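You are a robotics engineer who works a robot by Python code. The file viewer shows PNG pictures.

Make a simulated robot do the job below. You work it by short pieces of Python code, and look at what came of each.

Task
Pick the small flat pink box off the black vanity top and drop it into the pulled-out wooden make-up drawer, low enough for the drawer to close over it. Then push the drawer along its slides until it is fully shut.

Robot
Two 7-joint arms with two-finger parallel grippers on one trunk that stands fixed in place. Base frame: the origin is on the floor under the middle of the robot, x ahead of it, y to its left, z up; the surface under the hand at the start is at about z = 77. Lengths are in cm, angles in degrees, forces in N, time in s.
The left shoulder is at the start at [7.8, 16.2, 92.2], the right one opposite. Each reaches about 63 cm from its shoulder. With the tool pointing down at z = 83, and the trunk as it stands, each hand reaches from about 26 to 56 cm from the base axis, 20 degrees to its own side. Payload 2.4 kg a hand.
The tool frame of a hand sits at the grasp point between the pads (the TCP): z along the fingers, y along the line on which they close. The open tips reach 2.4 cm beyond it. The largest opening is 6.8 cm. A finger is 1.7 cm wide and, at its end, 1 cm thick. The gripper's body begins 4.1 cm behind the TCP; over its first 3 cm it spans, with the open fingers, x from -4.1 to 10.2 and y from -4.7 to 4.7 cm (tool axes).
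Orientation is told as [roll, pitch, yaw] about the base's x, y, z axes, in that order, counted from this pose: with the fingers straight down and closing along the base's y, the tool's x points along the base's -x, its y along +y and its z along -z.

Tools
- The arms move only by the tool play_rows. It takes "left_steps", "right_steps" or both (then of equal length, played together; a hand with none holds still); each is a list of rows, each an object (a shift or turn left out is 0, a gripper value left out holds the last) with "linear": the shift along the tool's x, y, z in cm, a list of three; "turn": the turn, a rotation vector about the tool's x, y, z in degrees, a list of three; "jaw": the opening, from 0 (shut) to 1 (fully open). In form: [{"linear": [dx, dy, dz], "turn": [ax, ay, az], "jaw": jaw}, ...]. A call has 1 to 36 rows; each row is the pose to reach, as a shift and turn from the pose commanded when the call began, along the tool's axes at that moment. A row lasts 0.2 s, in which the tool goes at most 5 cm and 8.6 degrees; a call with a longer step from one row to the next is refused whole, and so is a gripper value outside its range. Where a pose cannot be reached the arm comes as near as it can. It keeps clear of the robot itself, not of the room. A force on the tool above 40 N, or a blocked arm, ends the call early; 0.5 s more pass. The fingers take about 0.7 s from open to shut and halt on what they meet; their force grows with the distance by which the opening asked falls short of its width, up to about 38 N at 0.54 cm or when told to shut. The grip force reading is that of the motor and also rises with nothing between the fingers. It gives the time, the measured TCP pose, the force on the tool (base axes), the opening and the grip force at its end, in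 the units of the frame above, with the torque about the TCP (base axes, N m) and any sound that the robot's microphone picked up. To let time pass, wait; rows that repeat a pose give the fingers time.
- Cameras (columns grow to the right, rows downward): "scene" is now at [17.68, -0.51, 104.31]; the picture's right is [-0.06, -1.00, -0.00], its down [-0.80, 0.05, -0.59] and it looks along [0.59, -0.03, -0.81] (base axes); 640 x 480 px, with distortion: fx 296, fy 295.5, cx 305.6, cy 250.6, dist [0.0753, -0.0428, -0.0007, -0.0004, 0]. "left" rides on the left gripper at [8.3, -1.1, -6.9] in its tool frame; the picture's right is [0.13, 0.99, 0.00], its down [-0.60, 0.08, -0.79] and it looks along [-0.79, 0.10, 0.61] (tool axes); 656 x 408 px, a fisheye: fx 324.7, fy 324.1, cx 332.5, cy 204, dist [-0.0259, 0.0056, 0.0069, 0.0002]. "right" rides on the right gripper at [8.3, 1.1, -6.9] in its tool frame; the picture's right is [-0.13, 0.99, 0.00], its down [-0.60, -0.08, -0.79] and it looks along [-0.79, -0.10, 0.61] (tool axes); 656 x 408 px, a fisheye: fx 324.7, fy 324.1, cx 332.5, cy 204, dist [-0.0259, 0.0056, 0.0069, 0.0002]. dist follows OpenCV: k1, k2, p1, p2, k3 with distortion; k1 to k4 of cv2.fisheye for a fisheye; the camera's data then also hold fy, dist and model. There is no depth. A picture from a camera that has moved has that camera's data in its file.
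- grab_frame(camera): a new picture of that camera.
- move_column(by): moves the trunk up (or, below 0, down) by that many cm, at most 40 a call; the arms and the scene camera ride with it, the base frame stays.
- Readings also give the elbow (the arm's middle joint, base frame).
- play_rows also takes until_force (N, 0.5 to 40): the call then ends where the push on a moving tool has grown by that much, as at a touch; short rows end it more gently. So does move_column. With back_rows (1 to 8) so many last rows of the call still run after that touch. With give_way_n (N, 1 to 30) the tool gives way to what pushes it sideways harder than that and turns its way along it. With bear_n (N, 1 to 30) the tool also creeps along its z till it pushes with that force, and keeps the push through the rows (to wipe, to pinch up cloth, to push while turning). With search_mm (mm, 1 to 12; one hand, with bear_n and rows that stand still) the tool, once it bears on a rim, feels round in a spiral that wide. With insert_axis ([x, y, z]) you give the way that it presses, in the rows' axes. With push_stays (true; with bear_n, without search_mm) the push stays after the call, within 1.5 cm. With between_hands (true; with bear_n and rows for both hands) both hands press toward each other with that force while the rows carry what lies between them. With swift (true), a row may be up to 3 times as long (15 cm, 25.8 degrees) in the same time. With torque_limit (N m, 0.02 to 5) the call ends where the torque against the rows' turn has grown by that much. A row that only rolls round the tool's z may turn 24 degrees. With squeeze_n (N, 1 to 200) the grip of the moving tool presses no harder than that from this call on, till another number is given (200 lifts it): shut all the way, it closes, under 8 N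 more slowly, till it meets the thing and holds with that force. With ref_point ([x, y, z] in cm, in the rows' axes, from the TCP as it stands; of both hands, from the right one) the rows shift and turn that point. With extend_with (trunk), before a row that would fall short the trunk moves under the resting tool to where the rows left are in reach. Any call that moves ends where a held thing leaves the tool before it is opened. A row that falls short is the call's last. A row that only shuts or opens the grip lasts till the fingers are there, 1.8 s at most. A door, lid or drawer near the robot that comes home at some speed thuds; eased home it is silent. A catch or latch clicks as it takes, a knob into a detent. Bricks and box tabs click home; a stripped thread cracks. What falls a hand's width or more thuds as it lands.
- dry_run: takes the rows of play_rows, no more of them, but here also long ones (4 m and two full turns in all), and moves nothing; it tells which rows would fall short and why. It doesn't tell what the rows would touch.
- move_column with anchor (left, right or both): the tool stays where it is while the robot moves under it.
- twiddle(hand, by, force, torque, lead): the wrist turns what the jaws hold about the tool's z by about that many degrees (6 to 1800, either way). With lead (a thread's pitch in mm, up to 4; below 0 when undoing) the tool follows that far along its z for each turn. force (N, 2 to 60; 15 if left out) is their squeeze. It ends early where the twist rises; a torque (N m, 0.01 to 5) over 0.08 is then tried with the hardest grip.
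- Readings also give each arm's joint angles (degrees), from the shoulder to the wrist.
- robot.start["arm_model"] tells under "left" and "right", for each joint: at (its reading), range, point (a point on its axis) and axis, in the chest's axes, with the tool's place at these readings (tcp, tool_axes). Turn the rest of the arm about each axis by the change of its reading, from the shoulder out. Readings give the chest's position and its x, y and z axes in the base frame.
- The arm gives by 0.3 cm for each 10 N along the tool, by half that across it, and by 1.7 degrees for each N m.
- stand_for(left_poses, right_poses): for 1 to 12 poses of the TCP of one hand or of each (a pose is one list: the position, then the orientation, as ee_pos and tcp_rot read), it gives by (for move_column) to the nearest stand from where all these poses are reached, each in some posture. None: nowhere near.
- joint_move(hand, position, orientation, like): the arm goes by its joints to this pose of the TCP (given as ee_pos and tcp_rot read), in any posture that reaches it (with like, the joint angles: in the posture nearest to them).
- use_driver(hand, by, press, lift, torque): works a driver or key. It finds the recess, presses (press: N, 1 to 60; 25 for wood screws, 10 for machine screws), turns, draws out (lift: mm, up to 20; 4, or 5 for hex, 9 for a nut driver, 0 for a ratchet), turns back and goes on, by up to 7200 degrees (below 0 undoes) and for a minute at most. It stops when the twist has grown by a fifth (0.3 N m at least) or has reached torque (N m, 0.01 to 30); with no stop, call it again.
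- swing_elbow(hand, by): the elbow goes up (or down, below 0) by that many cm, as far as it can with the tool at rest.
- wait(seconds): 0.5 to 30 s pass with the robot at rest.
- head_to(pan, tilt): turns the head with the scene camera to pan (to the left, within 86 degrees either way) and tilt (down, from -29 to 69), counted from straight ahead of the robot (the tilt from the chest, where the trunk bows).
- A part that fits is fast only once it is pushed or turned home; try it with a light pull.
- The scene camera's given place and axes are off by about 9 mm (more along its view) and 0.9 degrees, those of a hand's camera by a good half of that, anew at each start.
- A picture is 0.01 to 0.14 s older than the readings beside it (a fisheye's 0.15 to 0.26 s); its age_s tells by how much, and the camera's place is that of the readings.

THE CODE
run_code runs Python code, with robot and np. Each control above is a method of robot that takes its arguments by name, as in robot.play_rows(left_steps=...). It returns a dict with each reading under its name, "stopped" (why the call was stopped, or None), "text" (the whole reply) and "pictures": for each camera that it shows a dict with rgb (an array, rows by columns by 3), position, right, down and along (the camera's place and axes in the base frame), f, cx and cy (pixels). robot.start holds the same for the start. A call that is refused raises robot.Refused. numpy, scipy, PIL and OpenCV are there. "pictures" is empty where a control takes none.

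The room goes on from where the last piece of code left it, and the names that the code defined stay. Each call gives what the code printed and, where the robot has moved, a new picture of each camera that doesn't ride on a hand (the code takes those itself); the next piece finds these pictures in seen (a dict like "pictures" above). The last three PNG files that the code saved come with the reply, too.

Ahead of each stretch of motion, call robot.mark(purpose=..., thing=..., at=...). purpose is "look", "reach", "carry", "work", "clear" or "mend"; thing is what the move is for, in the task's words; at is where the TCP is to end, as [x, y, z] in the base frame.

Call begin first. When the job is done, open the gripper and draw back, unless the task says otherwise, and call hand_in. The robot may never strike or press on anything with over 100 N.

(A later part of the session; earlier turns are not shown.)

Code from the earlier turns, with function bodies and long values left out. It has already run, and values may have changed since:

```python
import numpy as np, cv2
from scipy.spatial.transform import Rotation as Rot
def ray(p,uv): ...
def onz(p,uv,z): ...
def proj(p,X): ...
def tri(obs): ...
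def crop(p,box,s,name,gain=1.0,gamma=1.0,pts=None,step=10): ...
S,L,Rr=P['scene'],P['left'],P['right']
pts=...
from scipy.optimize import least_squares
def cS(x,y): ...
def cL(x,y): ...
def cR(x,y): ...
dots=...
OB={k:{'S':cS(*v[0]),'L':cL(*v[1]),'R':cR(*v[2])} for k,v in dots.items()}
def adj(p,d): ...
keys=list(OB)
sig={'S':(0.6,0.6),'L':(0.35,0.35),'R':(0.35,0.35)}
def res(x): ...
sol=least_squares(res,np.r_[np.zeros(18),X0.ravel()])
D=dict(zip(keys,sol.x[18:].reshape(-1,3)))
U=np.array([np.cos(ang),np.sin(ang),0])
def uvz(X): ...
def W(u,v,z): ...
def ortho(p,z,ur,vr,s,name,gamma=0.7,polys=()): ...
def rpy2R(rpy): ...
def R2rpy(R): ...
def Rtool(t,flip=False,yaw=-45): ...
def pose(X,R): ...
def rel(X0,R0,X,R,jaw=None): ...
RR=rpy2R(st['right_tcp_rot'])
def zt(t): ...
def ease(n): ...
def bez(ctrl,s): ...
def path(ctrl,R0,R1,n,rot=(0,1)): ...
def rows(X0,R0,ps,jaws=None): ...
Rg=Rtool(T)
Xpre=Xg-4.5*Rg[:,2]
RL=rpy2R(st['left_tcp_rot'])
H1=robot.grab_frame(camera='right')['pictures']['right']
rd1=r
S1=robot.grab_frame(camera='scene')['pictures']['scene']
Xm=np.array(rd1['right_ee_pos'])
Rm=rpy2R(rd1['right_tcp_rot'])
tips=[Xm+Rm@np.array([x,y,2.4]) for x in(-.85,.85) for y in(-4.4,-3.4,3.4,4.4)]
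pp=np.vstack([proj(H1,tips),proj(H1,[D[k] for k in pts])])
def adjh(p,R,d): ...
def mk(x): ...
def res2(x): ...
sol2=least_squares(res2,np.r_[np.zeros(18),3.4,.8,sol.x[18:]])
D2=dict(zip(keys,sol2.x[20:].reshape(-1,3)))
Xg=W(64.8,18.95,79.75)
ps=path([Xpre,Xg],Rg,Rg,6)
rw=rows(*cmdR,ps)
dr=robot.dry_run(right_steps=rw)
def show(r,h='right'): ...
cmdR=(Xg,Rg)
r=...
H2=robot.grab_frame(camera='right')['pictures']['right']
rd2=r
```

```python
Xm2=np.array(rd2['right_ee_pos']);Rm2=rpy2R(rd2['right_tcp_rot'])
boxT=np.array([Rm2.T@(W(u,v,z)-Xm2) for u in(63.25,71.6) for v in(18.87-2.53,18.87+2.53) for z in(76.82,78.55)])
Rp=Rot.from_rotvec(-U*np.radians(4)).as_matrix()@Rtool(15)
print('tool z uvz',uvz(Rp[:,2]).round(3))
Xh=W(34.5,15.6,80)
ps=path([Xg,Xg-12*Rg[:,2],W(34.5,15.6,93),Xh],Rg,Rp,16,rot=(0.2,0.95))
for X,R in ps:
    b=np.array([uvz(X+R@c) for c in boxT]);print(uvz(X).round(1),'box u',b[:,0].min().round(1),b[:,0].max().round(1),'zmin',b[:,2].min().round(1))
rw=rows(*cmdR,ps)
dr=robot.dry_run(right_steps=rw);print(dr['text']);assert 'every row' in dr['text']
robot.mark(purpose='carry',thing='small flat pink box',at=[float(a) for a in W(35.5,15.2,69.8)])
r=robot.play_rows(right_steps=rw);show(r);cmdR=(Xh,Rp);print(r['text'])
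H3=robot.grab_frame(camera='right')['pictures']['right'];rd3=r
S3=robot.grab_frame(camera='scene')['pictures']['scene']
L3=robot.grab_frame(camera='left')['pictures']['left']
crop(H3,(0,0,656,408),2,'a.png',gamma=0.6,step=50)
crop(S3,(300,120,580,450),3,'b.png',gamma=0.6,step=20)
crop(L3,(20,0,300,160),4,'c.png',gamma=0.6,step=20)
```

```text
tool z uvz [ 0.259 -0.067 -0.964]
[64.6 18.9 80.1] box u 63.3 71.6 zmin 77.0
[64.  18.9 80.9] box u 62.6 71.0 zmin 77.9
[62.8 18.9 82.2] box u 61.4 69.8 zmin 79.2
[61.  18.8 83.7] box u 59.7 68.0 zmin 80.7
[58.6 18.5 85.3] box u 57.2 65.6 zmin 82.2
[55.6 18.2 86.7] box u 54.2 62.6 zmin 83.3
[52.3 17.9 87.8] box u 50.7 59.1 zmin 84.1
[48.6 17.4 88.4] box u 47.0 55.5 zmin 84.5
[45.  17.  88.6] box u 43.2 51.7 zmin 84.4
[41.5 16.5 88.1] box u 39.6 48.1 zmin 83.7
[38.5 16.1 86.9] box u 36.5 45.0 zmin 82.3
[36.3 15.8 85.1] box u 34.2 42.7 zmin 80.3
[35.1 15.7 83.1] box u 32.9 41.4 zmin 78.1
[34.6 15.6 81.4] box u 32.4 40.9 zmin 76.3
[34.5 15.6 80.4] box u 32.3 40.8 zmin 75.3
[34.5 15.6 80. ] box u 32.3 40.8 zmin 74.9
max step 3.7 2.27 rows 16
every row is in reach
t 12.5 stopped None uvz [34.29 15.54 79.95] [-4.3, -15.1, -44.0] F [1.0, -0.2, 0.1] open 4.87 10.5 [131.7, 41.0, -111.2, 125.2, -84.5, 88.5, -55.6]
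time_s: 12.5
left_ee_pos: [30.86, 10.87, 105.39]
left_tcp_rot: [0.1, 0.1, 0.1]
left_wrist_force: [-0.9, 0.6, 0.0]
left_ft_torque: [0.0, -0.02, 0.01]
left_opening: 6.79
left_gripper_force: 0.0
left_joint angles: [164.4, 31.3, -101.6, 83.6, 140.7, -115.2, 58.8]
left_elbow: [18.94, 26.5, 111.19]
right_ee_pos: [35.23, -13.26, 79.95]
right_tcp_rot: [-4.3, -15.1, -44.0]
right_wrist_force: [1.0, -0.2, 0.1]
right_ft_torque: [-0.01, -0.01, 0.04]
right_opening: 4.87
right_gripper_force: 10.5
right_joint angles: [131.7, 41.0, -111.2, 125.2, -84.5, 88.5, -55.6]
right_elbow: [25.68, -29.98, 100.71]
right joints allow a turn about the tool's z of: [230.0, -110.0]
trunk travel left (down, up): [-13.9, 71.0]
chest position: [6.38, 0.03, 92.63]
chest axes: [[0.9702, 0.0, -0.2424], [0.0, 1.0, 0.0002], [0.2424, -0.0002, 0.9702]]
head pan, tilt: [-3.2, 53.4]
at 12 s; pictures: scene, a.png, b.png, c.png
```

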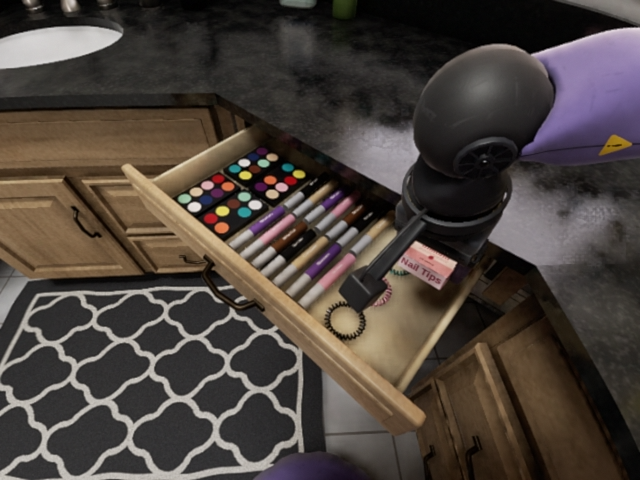

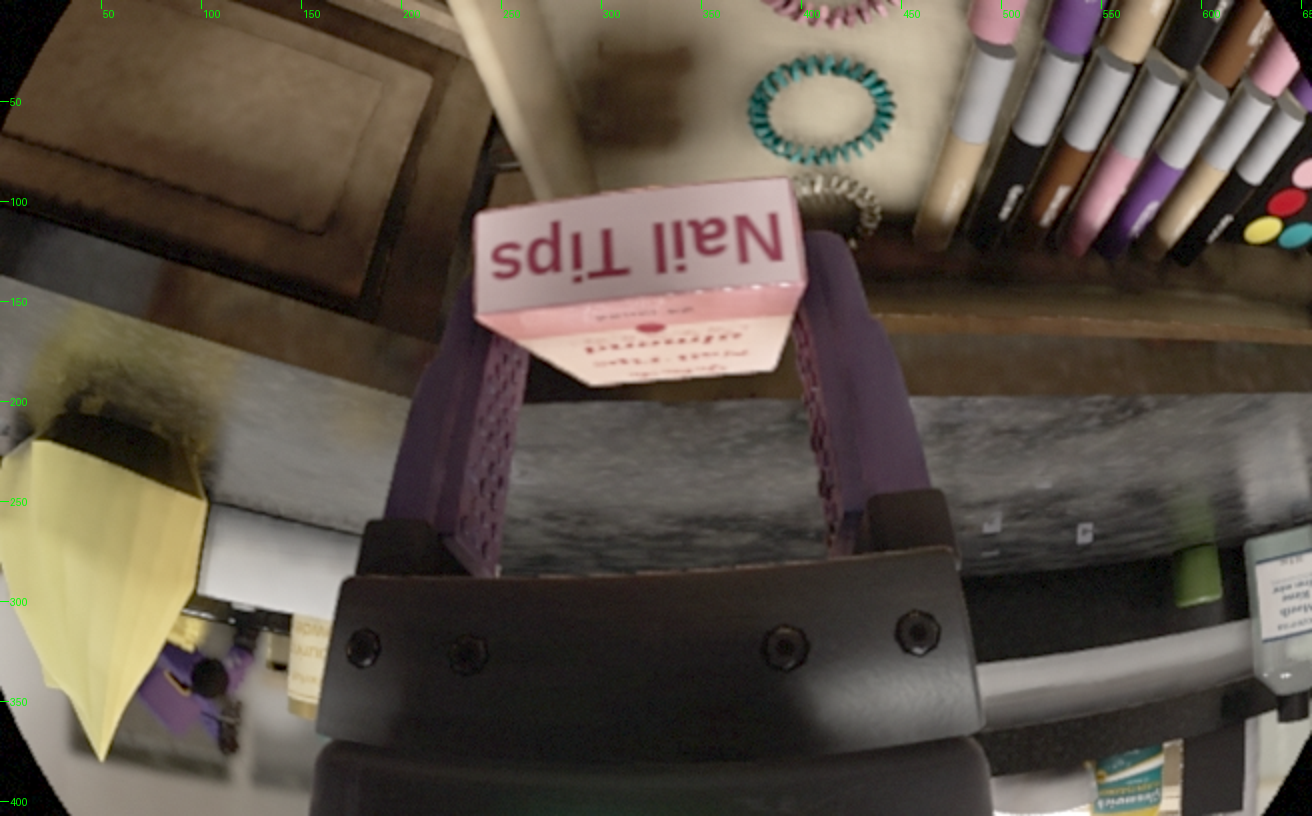

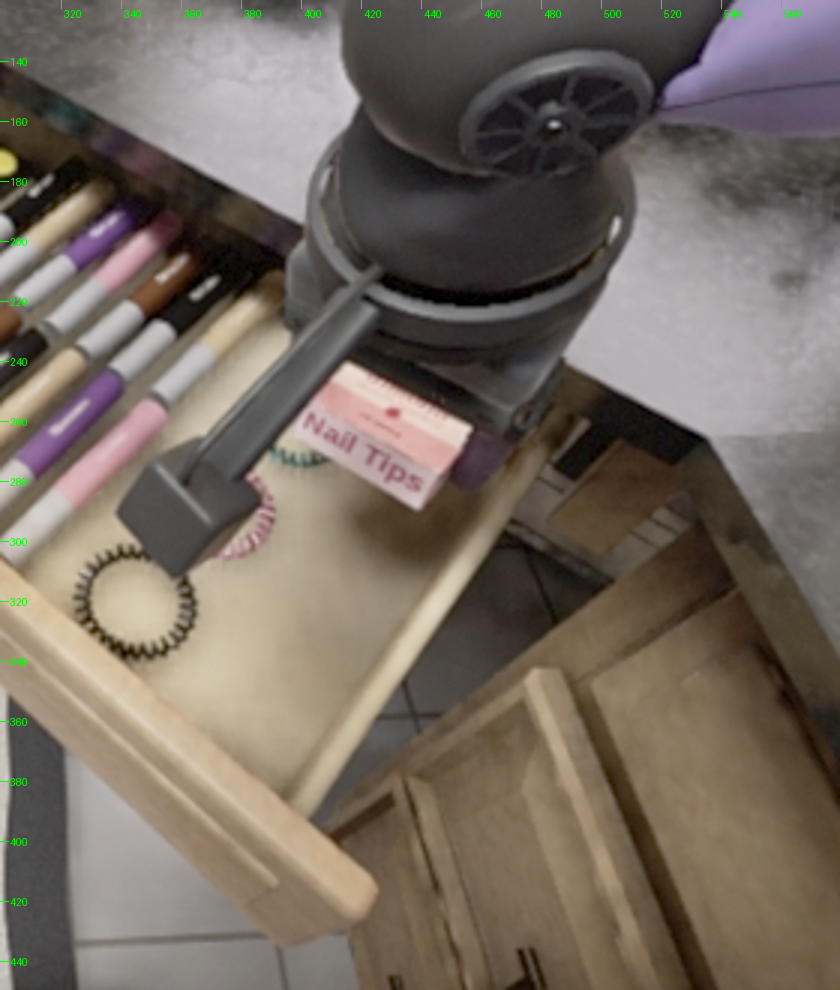

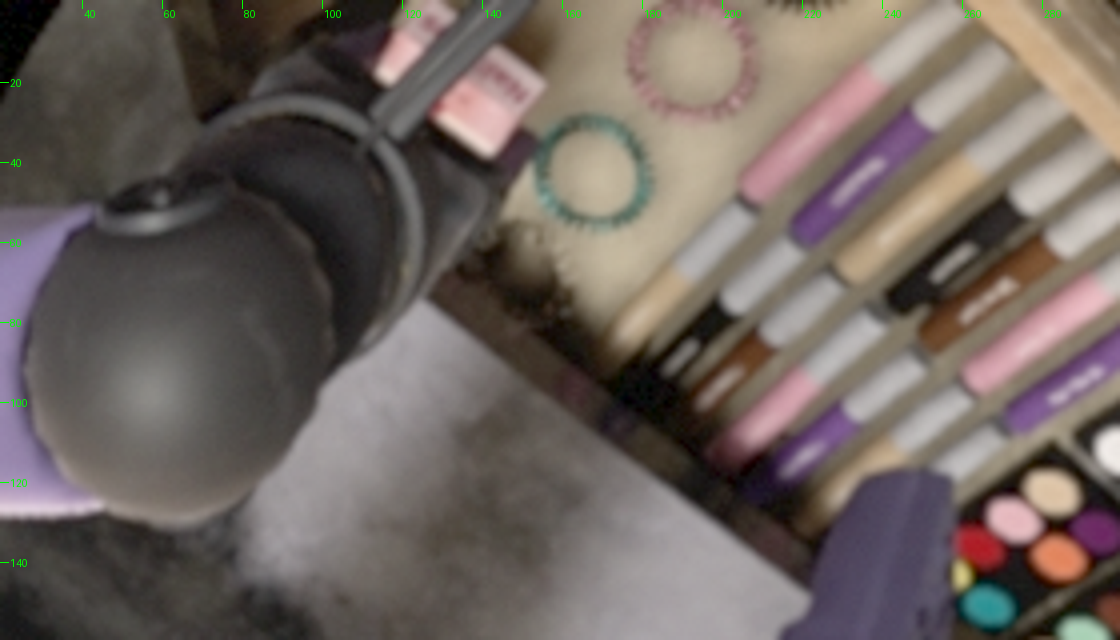

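```python
C2=mk(sol2.x);S2,L2,R2=C2['S'],C2['L'],C2['R']
Xm3=np.array(rd3['right_ee_pos']);Rm3=rpy2R(rd3['right_tcp_rot'])
H3a=adjh(H3,Rm3,sol2.x[12:18])
print('cam',uvz(H3a['position']).round(2))
X,e=tri([(H3a,(410,54.5)),(S2,(398,260)),(L2,(168.3,42.3))]);print('teal',uvz(X).round(2),e)
X,e=tri([(H3a,(631,115)),(S2,cS(797,376))]);print('yellow dot',uvz(X).round(2),e)
X,e=tri([(H3a,(643.5,101)),(S2,cS(761,402)),(R2,cR(660,471))]);print('red dot',uvz(X).round(2),e)
for k,uv,z in [('teal edge',(373.5,55),64.7),('wall top in',(243,10),70.4),('wall top in',(281,95),70.4),('wall top out',(229,15),70.4),('wall top out',(267,97),70.4),('wall foot',(298,90),64.3),('counter edge',(330,200),76.8),('counter edge',(500,196.5),76.8),('yellow',(20,218),76.8),('yellow',(40,205),76.8),('yellow',(95,225),76.8)]:
    print(k,onz(H3a,uv,z).round(2),uvz(onz(H3a,uv,z)).round(2))
o,d=ray(H3a,(50,380))
for s in (30,35,40,45): print((o+d*s).round(1))
pp=proj(H3a,[W(u,v,z) for u in (34,38,42,46) for v,z in[(10.75,70.4),(9.85,70.4),(10.75,64.3),(17.4,64.6)]])
crop(H3,(200,0,480,130),5,'a.png',gamma=0.8,step=10,pts=pp)
print(proj(S2,[Xm3+Rm3@c for c in boxT]).round(1))
crop(S3,(370,220,490,320),9,'b.png',gamma=0.7,step=10,pts=proj(adj(S3,sol2.x[:6]),[Xm3+Rm3@c for c in boxT]))
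crop(H3,(420,90,656,220),5,'c.png',gamma=0.45,step=10)
```

```text
cam [24.77 17.2  84.16]
teal [42.47 20.29 64.64] [0.1781138291270181, 0.12919396084835105, 0.057996974558169725]
yellow dot [45.89 45.43 66.35] [0.12613653087774526, 0.1261365308777459]
red dot [43.6  45.71 66.11] [0.1450638725943645, 0.10652155932039695, 0.044573656373714354]
teal edge [ 42.33 -17.51  64.7 ] [42.31 17.55 64.7 ]
wall top in [ 31.34 -15.49  70.4 ] [33.12 11.21 70.4 ]
wall top in [ 36.46 -20.29  70.4 ] [40.13 11.43 70.4 ]
wall top out [ 30.85 -16.16  70.4 ] [33.25 10.39 70.4 ]
wall top out [ 35.8  -21.03  70.4 ] [40.18 10.45 70.4 ]
wall foot [ 40.35 -25.35  64.3 ] [46.45 10.61 64.3 ]
counter edge [ 40.42 -19.87  76.8 ] [42.63 14.53 76.8 ]
counter edge [ 47.77 -12.31  76.8 ] [42.48 25.08 76.8 ]
yellow [ 12.64 -53.27  76.8 ] [ 46.61 -28.73  76.8 ]
yellow [ 19.02 -40.76  76.8 ] [ 42.27 -15.37  76.8 ]
yellow [ 25.64 -42.74  76.8 ] [ 48.36 -12.09  76.8 ]
[ 24.3 -33.8  92. ]
[ 23.4 -38.5  93.3]
[ 22.5 -43.3  94.7]
[ 21.6 -48.   96. ]
[[438.  291.4]
 [445.4 279.3]
 [394.  265.5]
 [399.4 253.5]
 [464.7 258. ]
 [471.9 246.7]
 [425.  237.8]
 [430.6 226.7]]
at 12 s; pictures: a.png, b.png, c.png
```

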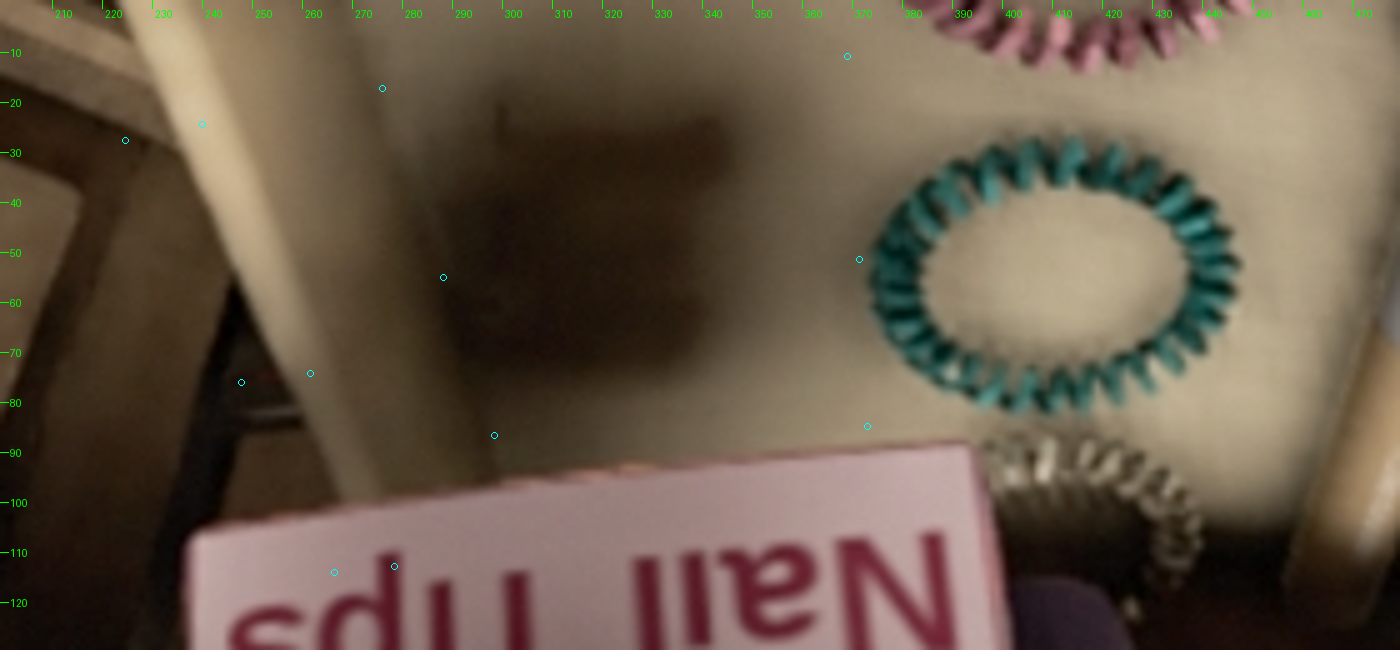

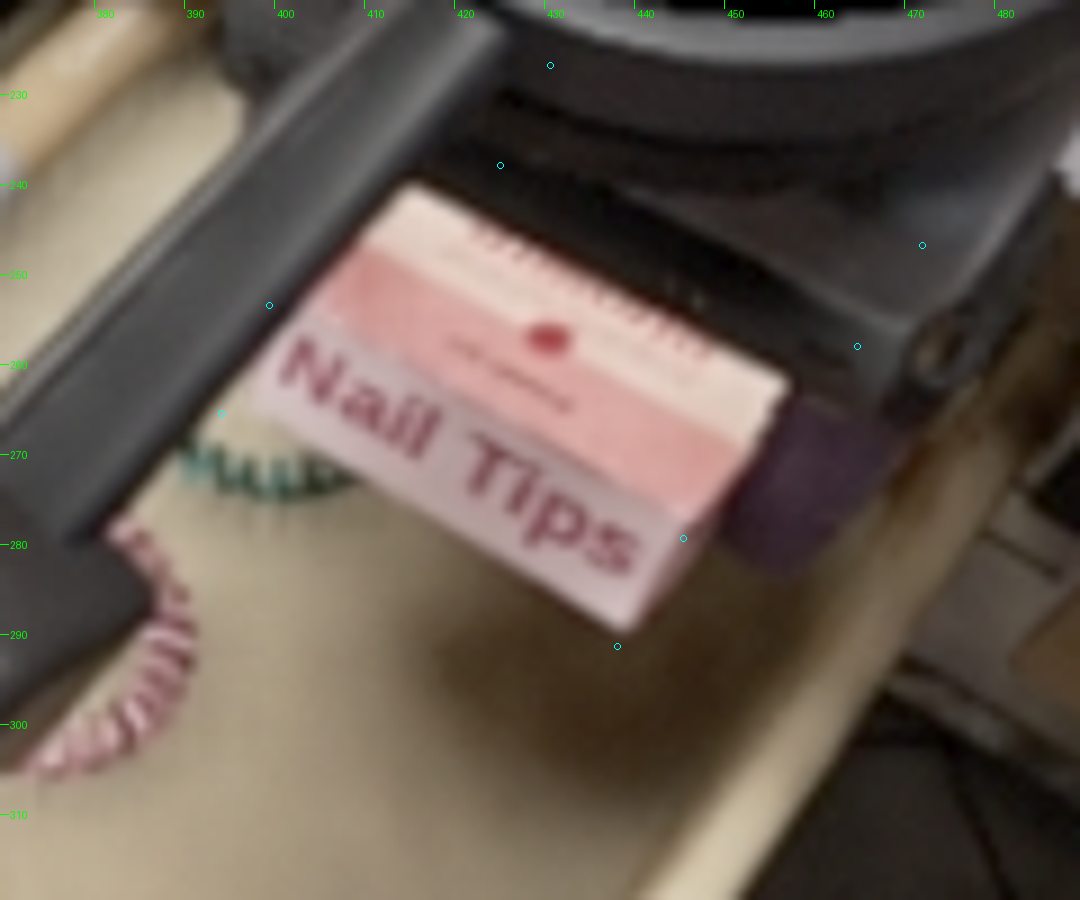

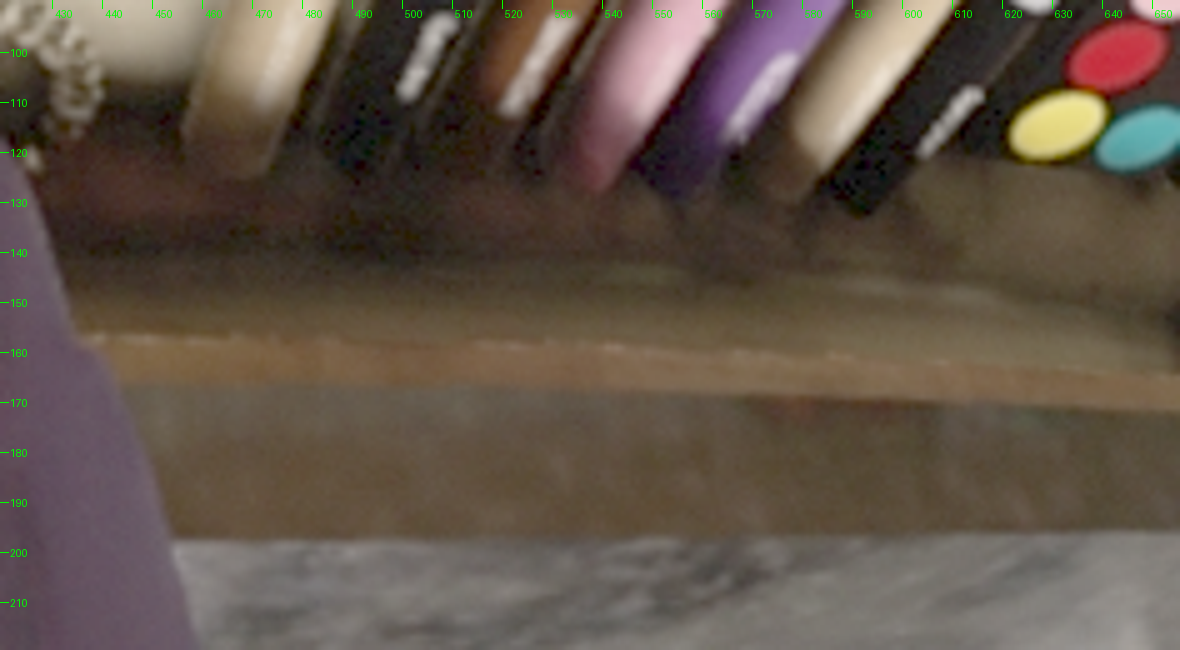

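```python
Rq=Rot.from_rotvec(-U*np.radians(4)).as_matrix()@Rtool(19)
Xq=W(37.9,15.2,69.3)
ps=path([Xh,W(35.2,15.3,73.5),Xq],Rp,Rq,10,rot=(0.3,1))
for X,R in ps:
    b=np.array([uvz(X+R@c) for c in boxT]);i=b[:,0].argmax()
    print(uvz(X).round(1),'box far',b[i].round(1),'zmin',b[:,2].min().round(1),'cam',uvz(X+R@[10.2,1.1,-6]).round(1),uvz(X+R@[11.5,1.1,-8]).round(1),'body',uvz(X+R@[-4.1,0,-4.1]).round(1))
rw=rows(*cmdR,ps)
dr=robot.dry_run(right_steps=rw);print(dr['text']);assert 'every row' in dr['text']
robot.mark(purpose='carry',thing='small flat pink box',at=[float(a) for a in Xq])
r=robot.play_rows(right_steps=rw,until_force=4);show(r);cmdR=(Xq,Rq);print(r['text'])
H4=robot.grab_frame(camera='right')['pictures']['right'];rd4=r
S4=robot.grab_frame(camera='scene')['pictures']['scene']
crop(H4,(0,0,656,408),2,'a.png',gamma=0.55,step=50)
crop(S4,(300,160,580,450),3,'b.png',gamma=0.6,step=20)
```

```text
[34.5 15.6 79.7] box far [40.9 17.9 76.3] zmin 74.6 cam [23.1 16.9 82.8] [21.4 17.  84.4] body [37.4 15.9 84.7]
[34.6 15.6 78.9] box far [41.  17.8 75.5] zmin 73.8 cam [23.2 16.9 82. ] [21.5 17.  83.6] body [37.5 15.9 83.9]
[34.8 15.5 77.7] box far [41.2 17.8 74.2] zmin 72.6 cam [23.4 16.8 80.8] [21.6 16.9 82.4] body [37.7 15.8 82.7]
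[35.1 15.4 76.1] box far [41.5 17.7 72.7] zmin 71.1 cam [23.7 16.7 79.2] [21.9 16.9 80.7] body [38.  15.8 81.2]
[35.6 15.4 74.5] box far [42.  17.7 71.1] zmin 69.5 cam [24.1 16.7 77.3] [22.3 16.8 78.8] body [38.4 15.7 79.5]
[36.1 15.3 72.8] box far [42.6 17.6 69.6] zmin 67.9 cam [24.6 16.6 75.5] [22.8 16.7 77. ] body [38.9 15.7 77.9]
[36.8 15.3 71.3] box far [43.3 17.6 68.2] zmin 66.5 cam [25.2 16.5 73.8] [23.4 16.6 75.4] body [39.4 15.6 76.5]
[37.3 15.2 70.2] box far [43.9 17.5 67.2] zmin 65.5 cam [25.8 16.5 72.6] [23.9 16.6 74.1] body [39.9 15.6 75.4]
[37.8 15.2 69.5] box far [44.3 17.5 66.5] zmin 64.8 cam [26.2 16.5 71.8] [24.3 16.6 73.3] body [40.3 15.6 74.7]
[37.9 15.2 69.3] box far [44.4 17.5 66.3] zmin 64.6 cam [26.3 16.5 71.6] [24.4 16.6 73. ] body [40.4 15.6 74.5]
max step 1.75 0.88 rows 10
every row is in reach
t 17.5 stopped None uvz [37.66 15.08 69.38] [-4.0, -18.7, -43.7] F [-0.2, 0.4, -1.2] open 4.87 11.0 [115.6, 41.3, -122.2, 120.7, -108.8, 78.5, -53.2]
time_s: 17.5
left_ee_pos: [30.87, 10.85, 105.39]
left_tcp_rot: [0.1, 0.1, 0.1]
left_wrist_force: [-0.2, 0.0, -0.4]
left_ft_torque: [0.03, -0.01, 0.0]
left_opening: 6.79
left_gripper_force: 0.1
left_joint angles: [164.5, 31.4, -101.6, 83.6, 140.7, -115.2, 58.8]
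left_elbow: [18.94, 26.5, 111.19]
right_ee_pos: [37.29, -15.97, 69.38]
right_tcp_rot: [-4.0, -18.7, -43.7]
right_wrist_force: [-0.2, 0.4, -1.2]
right_ft_torque: [0.02, 0.02, 0.0]
right_opening: 4.87
right_gripper_force: 11.0
right_joint angles: [115.6, 41.3, -122.2, 120.7, -108.8, 78.5, -53.2]
right_elbow: [27.19, -30.64, 94.95]
right joints allow a turn about the tool's z of: [230.0, -120.0]
trunk travel left (down, up): [-13.9, 71.0]
chest position: [6.39, 0.02, 92.63]
chest axes: [[0.9701, 0.0001, -0.2425], [0.0, 1.0, 0.0003], [0.2425, -0.0003, 0.9701]]
head pan, tilt: [-3.2, 53.4]
at 18 s; pictures: scene, a.png, b.png
```

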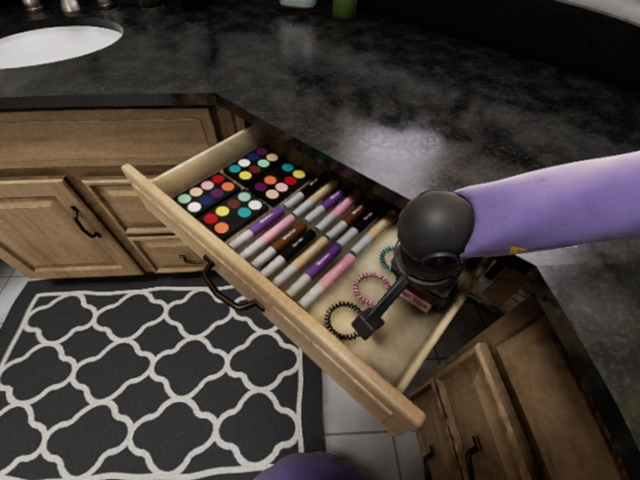

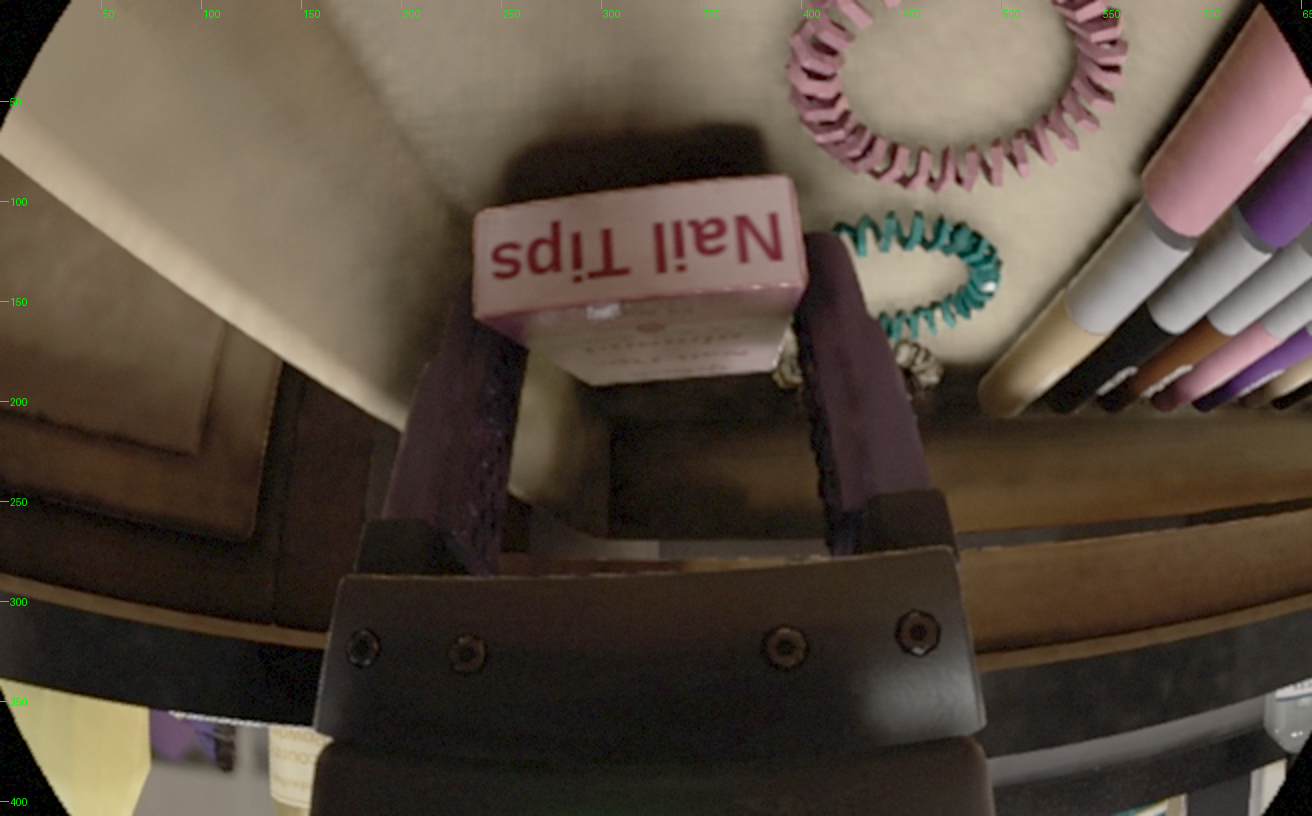

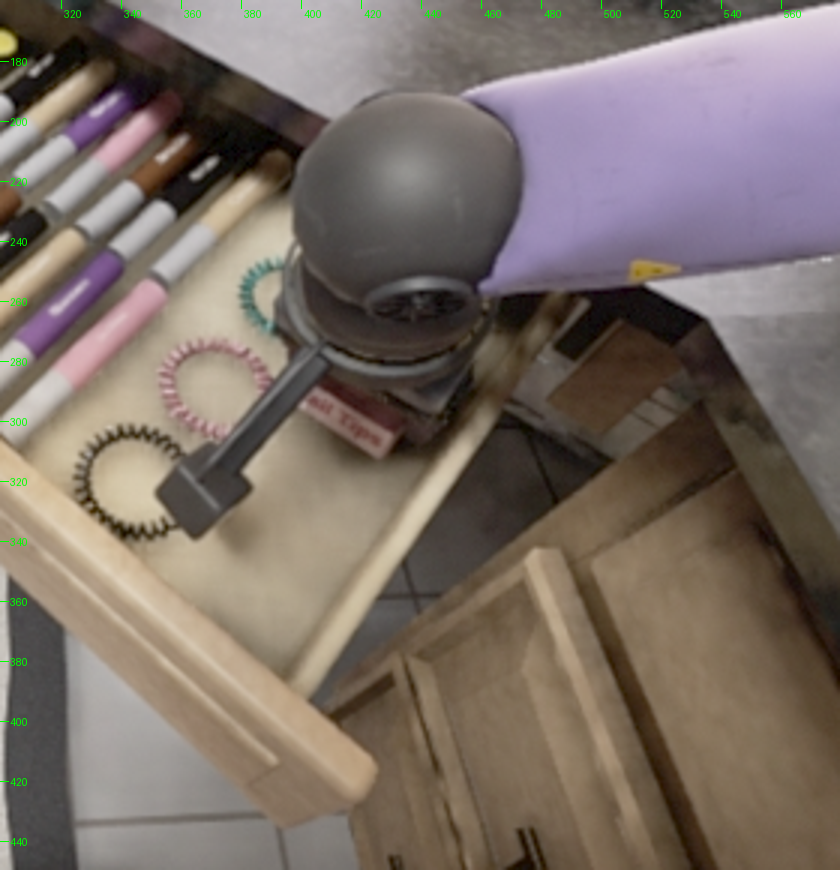

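```python
Xup=W(36,13,90)
robot.mark(purpose='clear',thing='small flat pink box',at=[float(a) for a in Xq])
r=robot.play_rows(right_steps=[{'jaw':0.84}]);show(r);print(r['text'][-300:])
H5=robot.grab_frame(camera='right')['pictures']['right'];rd5=r
crop(H5,(0,0,656,408),2,'a.png',gamma=0.55,step=50)
H4a=adjh(H4,rpy2R(rd4['right_tcp_rot']),sol2.x[12:18])
def edge_uz(obs):
    A=[];b=[]
    for p,uv in obs:
        o,d=ray(p,uv);o=uvz(o)[[0,2]];d=uvz(d)[[0,2]];n=np.array([-d[1],d[0]])/np.linalg.norm(d);A.append(n);b.append(n@o)
    return np.linalg.lstsq(np.array(A),np.array(b),rcond=None)[0].round(2)
print('rail low edge',edge_uz([(H3a,(500,158)),(H4a,(520,271))]))
print('counter low edge',edge_uz([(H3a,(500,167)),(H4a,(520,331))]))
print('counter top edge',edge_uz([(H3a,(500,196.5)),(H4a,(140,362))]))
Xl=np.array(r['left_ee_pos']);RLc=rpy2R(r['left_tcp_rot'])
for t in (50,55,60):
  for yw in (-45,-35):
    Rpu=Rtool(t,yaw=yw);Xp0=W(19.3,35.2,71)-2.4*Rpu[:,2];Xp1=Xp0+26*U
    ps=path([Xl,W(17,36,90),W(15,36,76),Xp0],RLc,Rpu,16,rot=(0.05,1))
    rw=rows(Xl,RLc,ps)
    print(t,yw,uvz(Xp0).round(1),robot.dry_run(left_steps=rw+[rel(Xl,RLc,Xp1,Rpu)])['text'])
```

```text
t 18.2 stopped None uvz [37.65 15.1  69.33] [-4.5, -18.8, -43.5] F [0.1, 0.5, -0.5] open 5.7 0.0 [115.5, 40.8, -122.2, 120.4, -108.8, 78.8, -53.0]
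.0]
right_elbow: [26.97, -30.39, 94.85]
right joints allow a turn about the tool's z of: [230.0, -120.0]
trunk travel left (down, up): [-13.9, 71.0]
chest position: [6.39, 0.03, 92.63]
chest axes: [[0.9702, 0.0001, -0.2425], [0.0, 1.0, 0.0002], [0.2425, -0.0002, 0.9702]]
head pan, tilt: [-3.2, 53.4]
rail low edge [47.52 71.21]
counter low edge [42.85 74.55]
counter top edge [42.1  76.96]
max step 3.31 6.82 rows 16
50 -45 [17.5 35.2 72.5] every row is in reach
max step 3.32 6.22 rows 16
50 -35 [17.5 34.9 72.5] every row is in reach
max step 3.33 7.2 rows 16
55 -45 [17.3 35.2 72.4] every row is in reach
max step 3.33 6.63 rows 16
55 -35 [17.4 34.9 72.4] left hand would fall short: row 12 (row 12: joint 4 at its end (1 is at the shoulder); short by 2.6 cm and 5.0 degrees; another posture of the arm reaches the last pose; with extend_with the robot looks for a place from which the rows are in reach)
max step 3.34 7.59 rows 16
60 -45 [17.2 35.2 72.2] every row is in reach
max step 3.34 7.06 rows 16
60 -35 [17.3 34.8 72.2] left hand would fall short: row 11, 12, 13, 14, 15, 16 (row 11: joint 4 at its end (1 is at the shoulder); short by 3.0 cm and 6.0 degrees; another posture of the arm reaches the last pose; with extend_with the robot looks for a place from which the rows are in reach)
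at 18 s; pictures: scene, a.png
```

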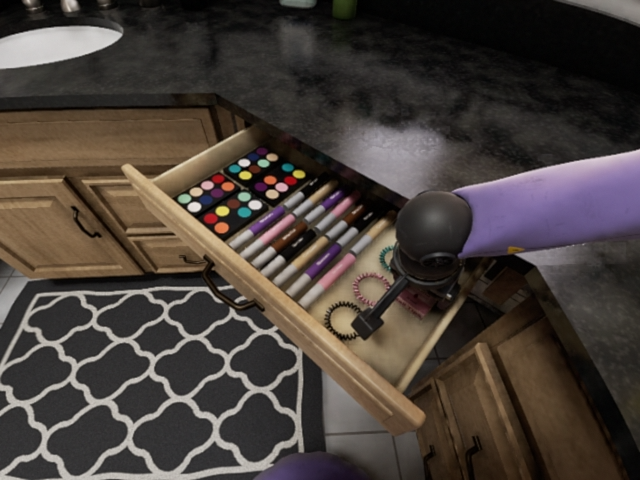

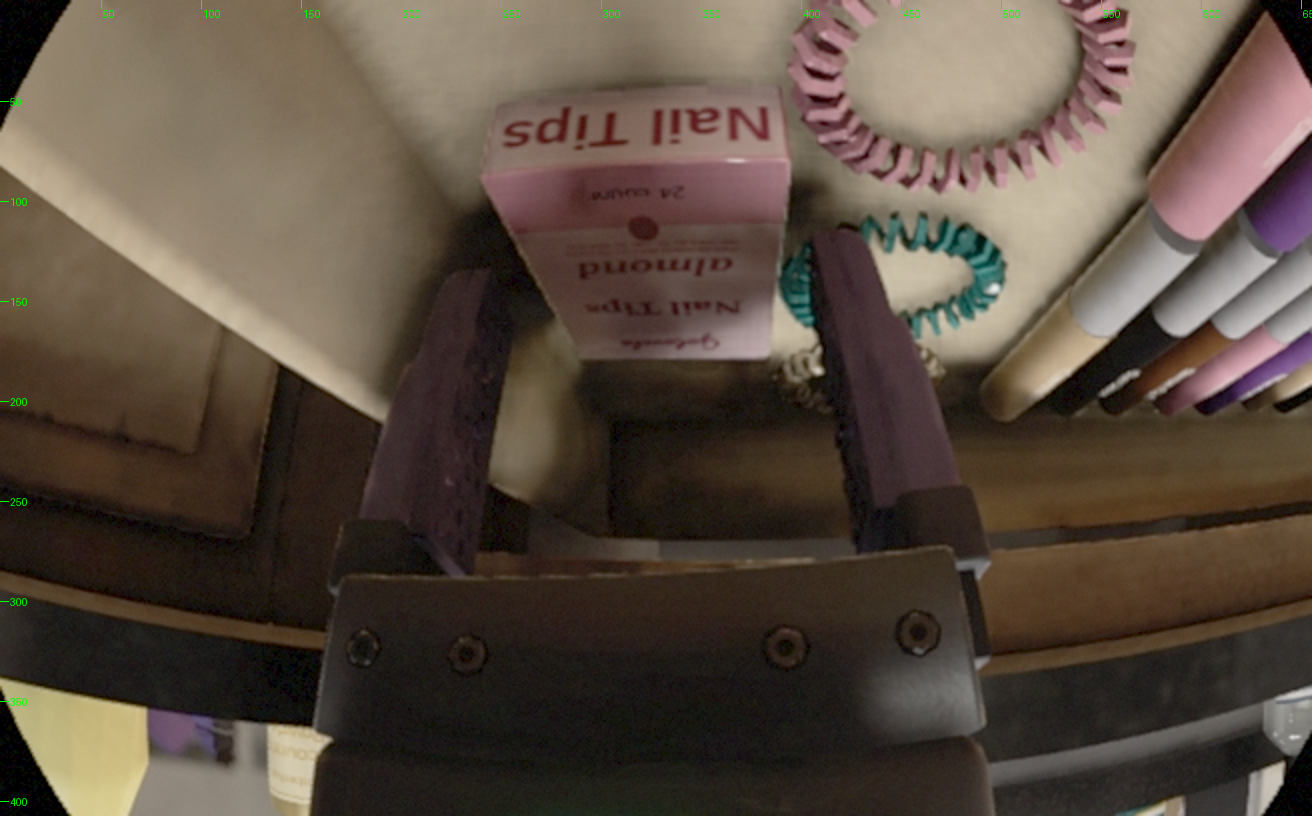

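```python
Xup=W(41,14.5,91);Rup=Rtool(15)
ps=path([Xq,W(35.8,15.8,79),W(37.5,15.3,87),Xup],Rq,Rup,10,rot=(0.2,1))
jw=[0.84 if X[2]<76 else 1.0 for X,R in ps]
rw=rows(*cmdR,ps,jw)
dr=robot.dry_run(right_steps=rw);print(dr['text']);assert 'every row' in dr['text']
robot.mark(purpose='clear',thing='small flat pink box',at=[float(a) for a in Xup])
r=robot.play_rows(right_steps=rw);show(r);cmdR=(Xup,Rup)
S6=robot.grab_frame(camera='scene')['pictures']['scene']
S6a=adj(S6,sol2.x[:6])
ortho(S6a,66,(10,60),(0,70),14,'a.png')
Xl=np.array(r['left_ee_pos']);RLc=rpy2R(r['left_tcp_rot'])
for t in (65,70):
  for vv in (36,38):
    Rpu=Rtool(t);Xp0=W(19.3,35.2,70.6)-2.4*Rpu[:,2];Xp1=Xp0+27.5*U
    ps=path([Xl,W(18,vv,90),W(14,vv,74),Xp0],RLc,Rpu,18,rot=(0.08,1))
    rw=rows(Xl,RLc,ps)
    print(t,vv,uvz(Xp0).round(1),robot.dry_run(left_steps=rw+[rel(Xl,RLc,Xp1,Rpu)])['text'])
```

```text
max step 3.5 1.09 rows 10
every row is in reach
t 20.5 stopped None uvz [40.96 14.3  91.15] [-0.1, -15.0, -44.8] F [0.6, -0.2, 0.3] open 6.81 0.1 [144.0, 48.9, -104.7, 107.3, -75.7, 100.6, -80.7]
max step 3.04 7.34 rows 18
65 36 [17.1 35.2 71.6] every row is in reach
max step 3.11 7.34 rows 18
65 38 [17.1 35.2 71.6] every row is in reach
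max step 3.06 7.72 rows 18
70 36 [17.  35.2 71.4] left hand would fall short: row 12 (row 12: joint 4 at its end (1 is at the shoulder); short by 2.6 cm and 7.0 degrees; another posture of the arm reaches the last pose; with extend_with the robot looks for a place from which the rows are in reach)
max step 3.12 7.72 rows 18
70 38 [17.  35.2 71.4] every row is in reach
at 21 s; pictures: scene, a.png
```

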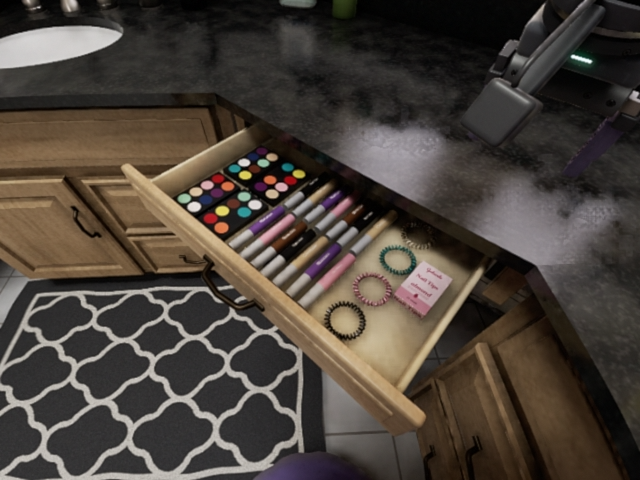

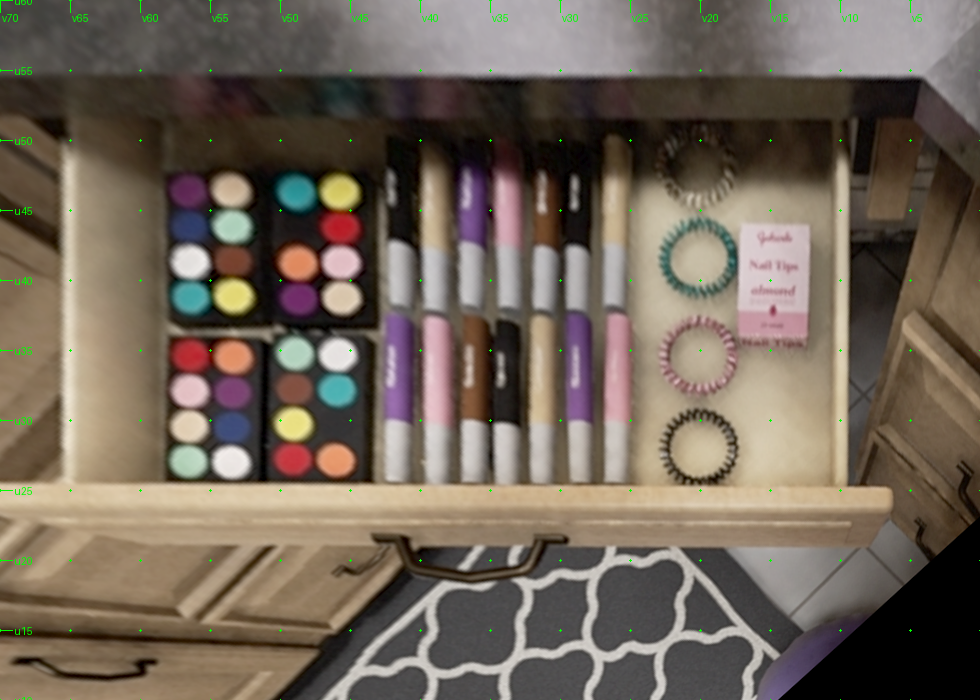

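```python
Rpu=Rtool(68);Xp0=W(19.3,35.2,70.7)-2.4*Rpu[:,2];Xp1=Xp0+27.5*U
ps=path([Xl,W(18,39,90),W(14,38,74),Xp0],RLc,Rpu,18,rot=(0.08,1))
for X,R in ps[-8:]: print(uvz(X+2.4*R[:,2]).round(1),(X+R@[10.2,-1.1,-7]).round(1))
jw=[max(0,1-(i+1)/8) for i in range(len(ps))]
rw=rows(Xl,RLc,ps,jw)
dr=robot.dry_run(left_steps=rw+[rel(Xl,RLc,Xp1,Rpu)]);print(dr['text']);assert 'every row' in dr['text']
robot.mark(purpose='reach',thing='wooden make-up drawer',at=[float(a) for a in Xp0])
r=robot.play_rows(left_steps=rw);show(r,'left');cmdL=(Xp0,Rpu);print(r['text']);rd7=r
L7=robot.grab_frame(camera='left')['pictures']['left']
crop(L7,(0,0,656,408),2,'a.png',gamma=0.6,step=50)
S7=robot.grab_frame(camera='scene')['pictures']['scene']
crop(S7,(60,180,340,420),4,'b.png',gamma=0.7,step=20)
```

```text
[17.5 37.3 81.1] [26.1 19.8 80.9]
[17.7 37.4 78.4] [26.7 20.4 76.8]
[17.8 37.2 76. ] [27.2 20.8 73.1]
[18.  36.9 74. ] [27.7 20.8 70. ]
[18.3 36.4 72.4] [28.2 20.6 67.6]
[18.7 35.8 71.3] [28.5 20.  65.9]
[19.1 35.4 70.8] [28.8 19.5 65. ]
[19.3 35.2 70.7] [28.9 19.3 64.8]
max step 3.13 7.57 rows 18
every row is in reach
t 25.2 stopped None uvz [16.9  35.06 71.67] [-0.1, -68.1, -44.6] F [0.5, -0.6, 0.4] open 0.01 29.2 [68.2, 79.8, -93.3, 131.1, -36.6, -12.7, 99.8]
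time_s: 25.2
left_ee_pos: [36.74, 12.84, 71.67]
left_tcp_rot: [-0.1, -68.1, -44.6]
left_wrist_force: [0.5, -0.6, 0.4]
left_ft_torque: [0.0, -0.01, 0.02]
left_opening: 0.01
left_gripper_force: 29.2
left_joint angles: [68.2, 79.8, -93.3, 131.1, -36.6, -12.7, 99.8]
left_elbow: [13.09, 39.3, 88.1]
right_ee_pos: [39.13, -18.5, 91.14]
right_tcp_rot: [-0.1, -15.1, -44.8]
right_wrist_force: [0.0, 0.4, 0.7]
right_ft_torque: [0.02, -0.04, -0.03]
right_opening: 6.81
right_gripper_force: 0.1
right_joint angles: [143.9, 48.8, -104.8, 107.3, -75.8, 100.6, -80.6]
right_elbow: [21.37, -32.44, 103.14]
left joints allow a turn about the tool's z of: [300.0, -220.0]
trunk travel left (down, up): [-13.9, 71.0]
chest position: [6.35, 0.04, 92.63]
chest axes: [[0.9701, -0.0001, -0.2426], [0.0, 1.0, -0.0004], [0.2426, 0.0004, 0.9701]]
head pan, tilt: [-3.2, 53.4]
at 25 s; pictures: scene, a.png, b.png
```

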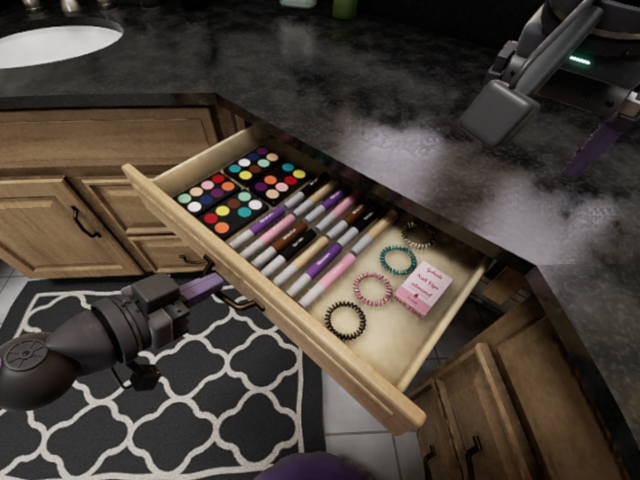

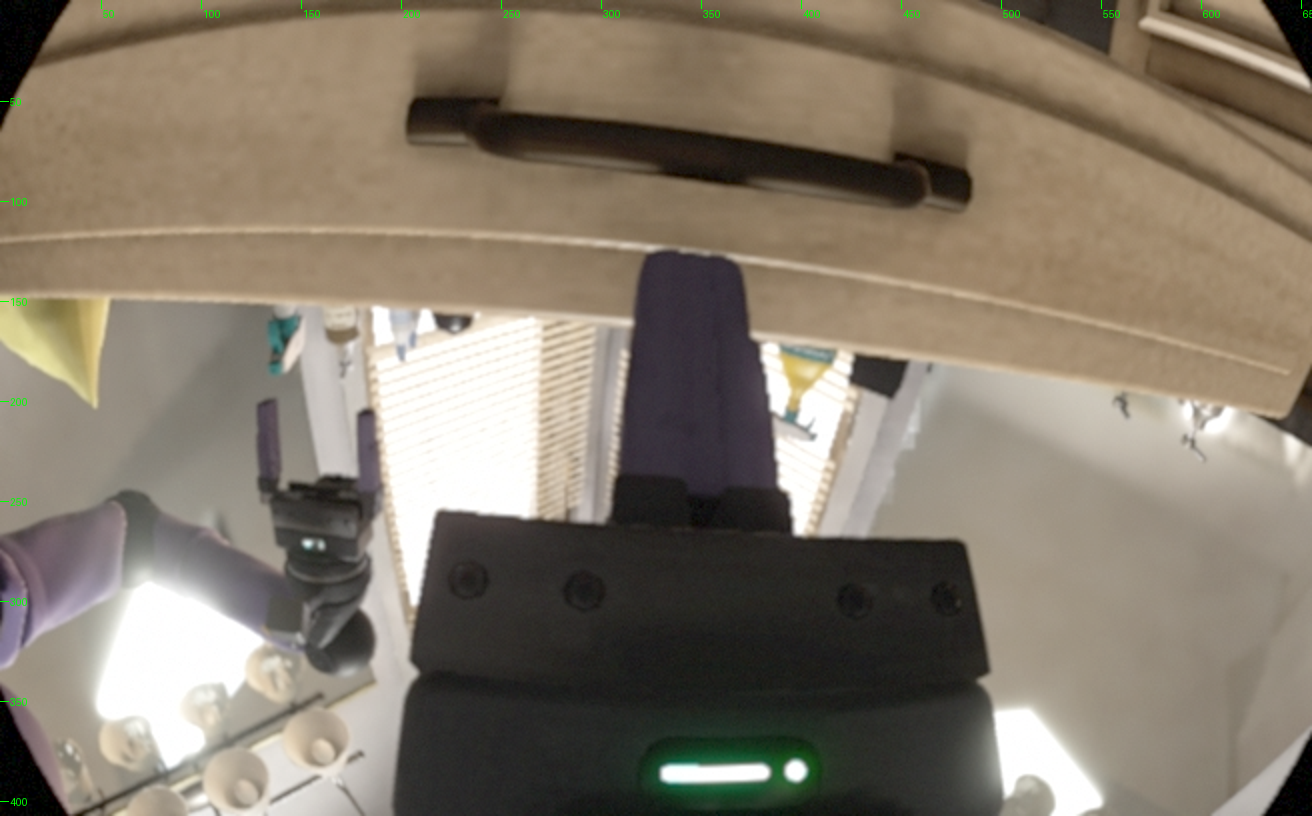

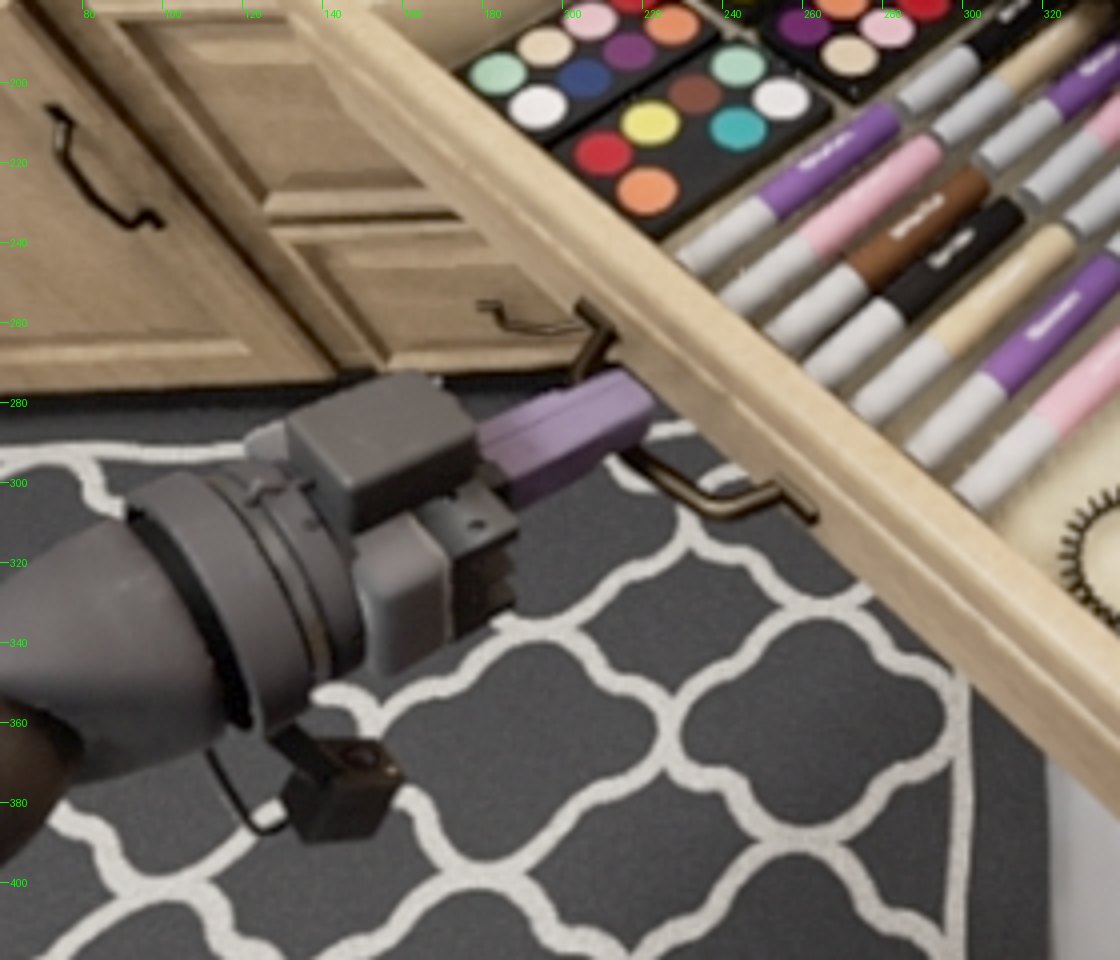

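```python
L7a=adjh(L7,rpy2R(rd7['left_tcp_rot']),sol2.x[6:12])
def onu(p,uv,u):
    o,d=ray(p,uv);return uvz(o+d*(u-o@U)/(d@U))
for k,uv,u in [('top',(300,160),21.7),('groove',(300,121),21.6),('handle mid',(345,79),18.5),('handle top',(345,91),18.5),('foot R',(203,60),21.3),('foot L',(485,94),21.3),('low groove',(340,5),21.6)]:
    print(k,onu(L7a,uv,u).round(2))
S7a=adj(S7,sol2.x[:6])
for o in ([(L7a,(203,60)),(S7a,(263,308.5))],[(L7a,(485,94)),(S7a,(204,255))]):
    X,e=tri(o);print(uvz(X).round(2),e)
```

```text
top [21.7  33.33 72.81]
groove [21.6  33.16 70.79]
handle mid [18.5  34.64 68.14]
handle top [18.5  34.7  68.58]
foot R [21.3  28.51 68.08]
foot L [21.3  41.82 67.97]
low groove [21.6  34.29 65.2 ]
[21.01 28.7  68.08] [0.09238449536452205, 0.09238449536452087]
[21.17 41.8  67.99] [0.06097703280097267, 0.06097703280096037]
at 25 s; pictures: none, as the robot has not moved
```

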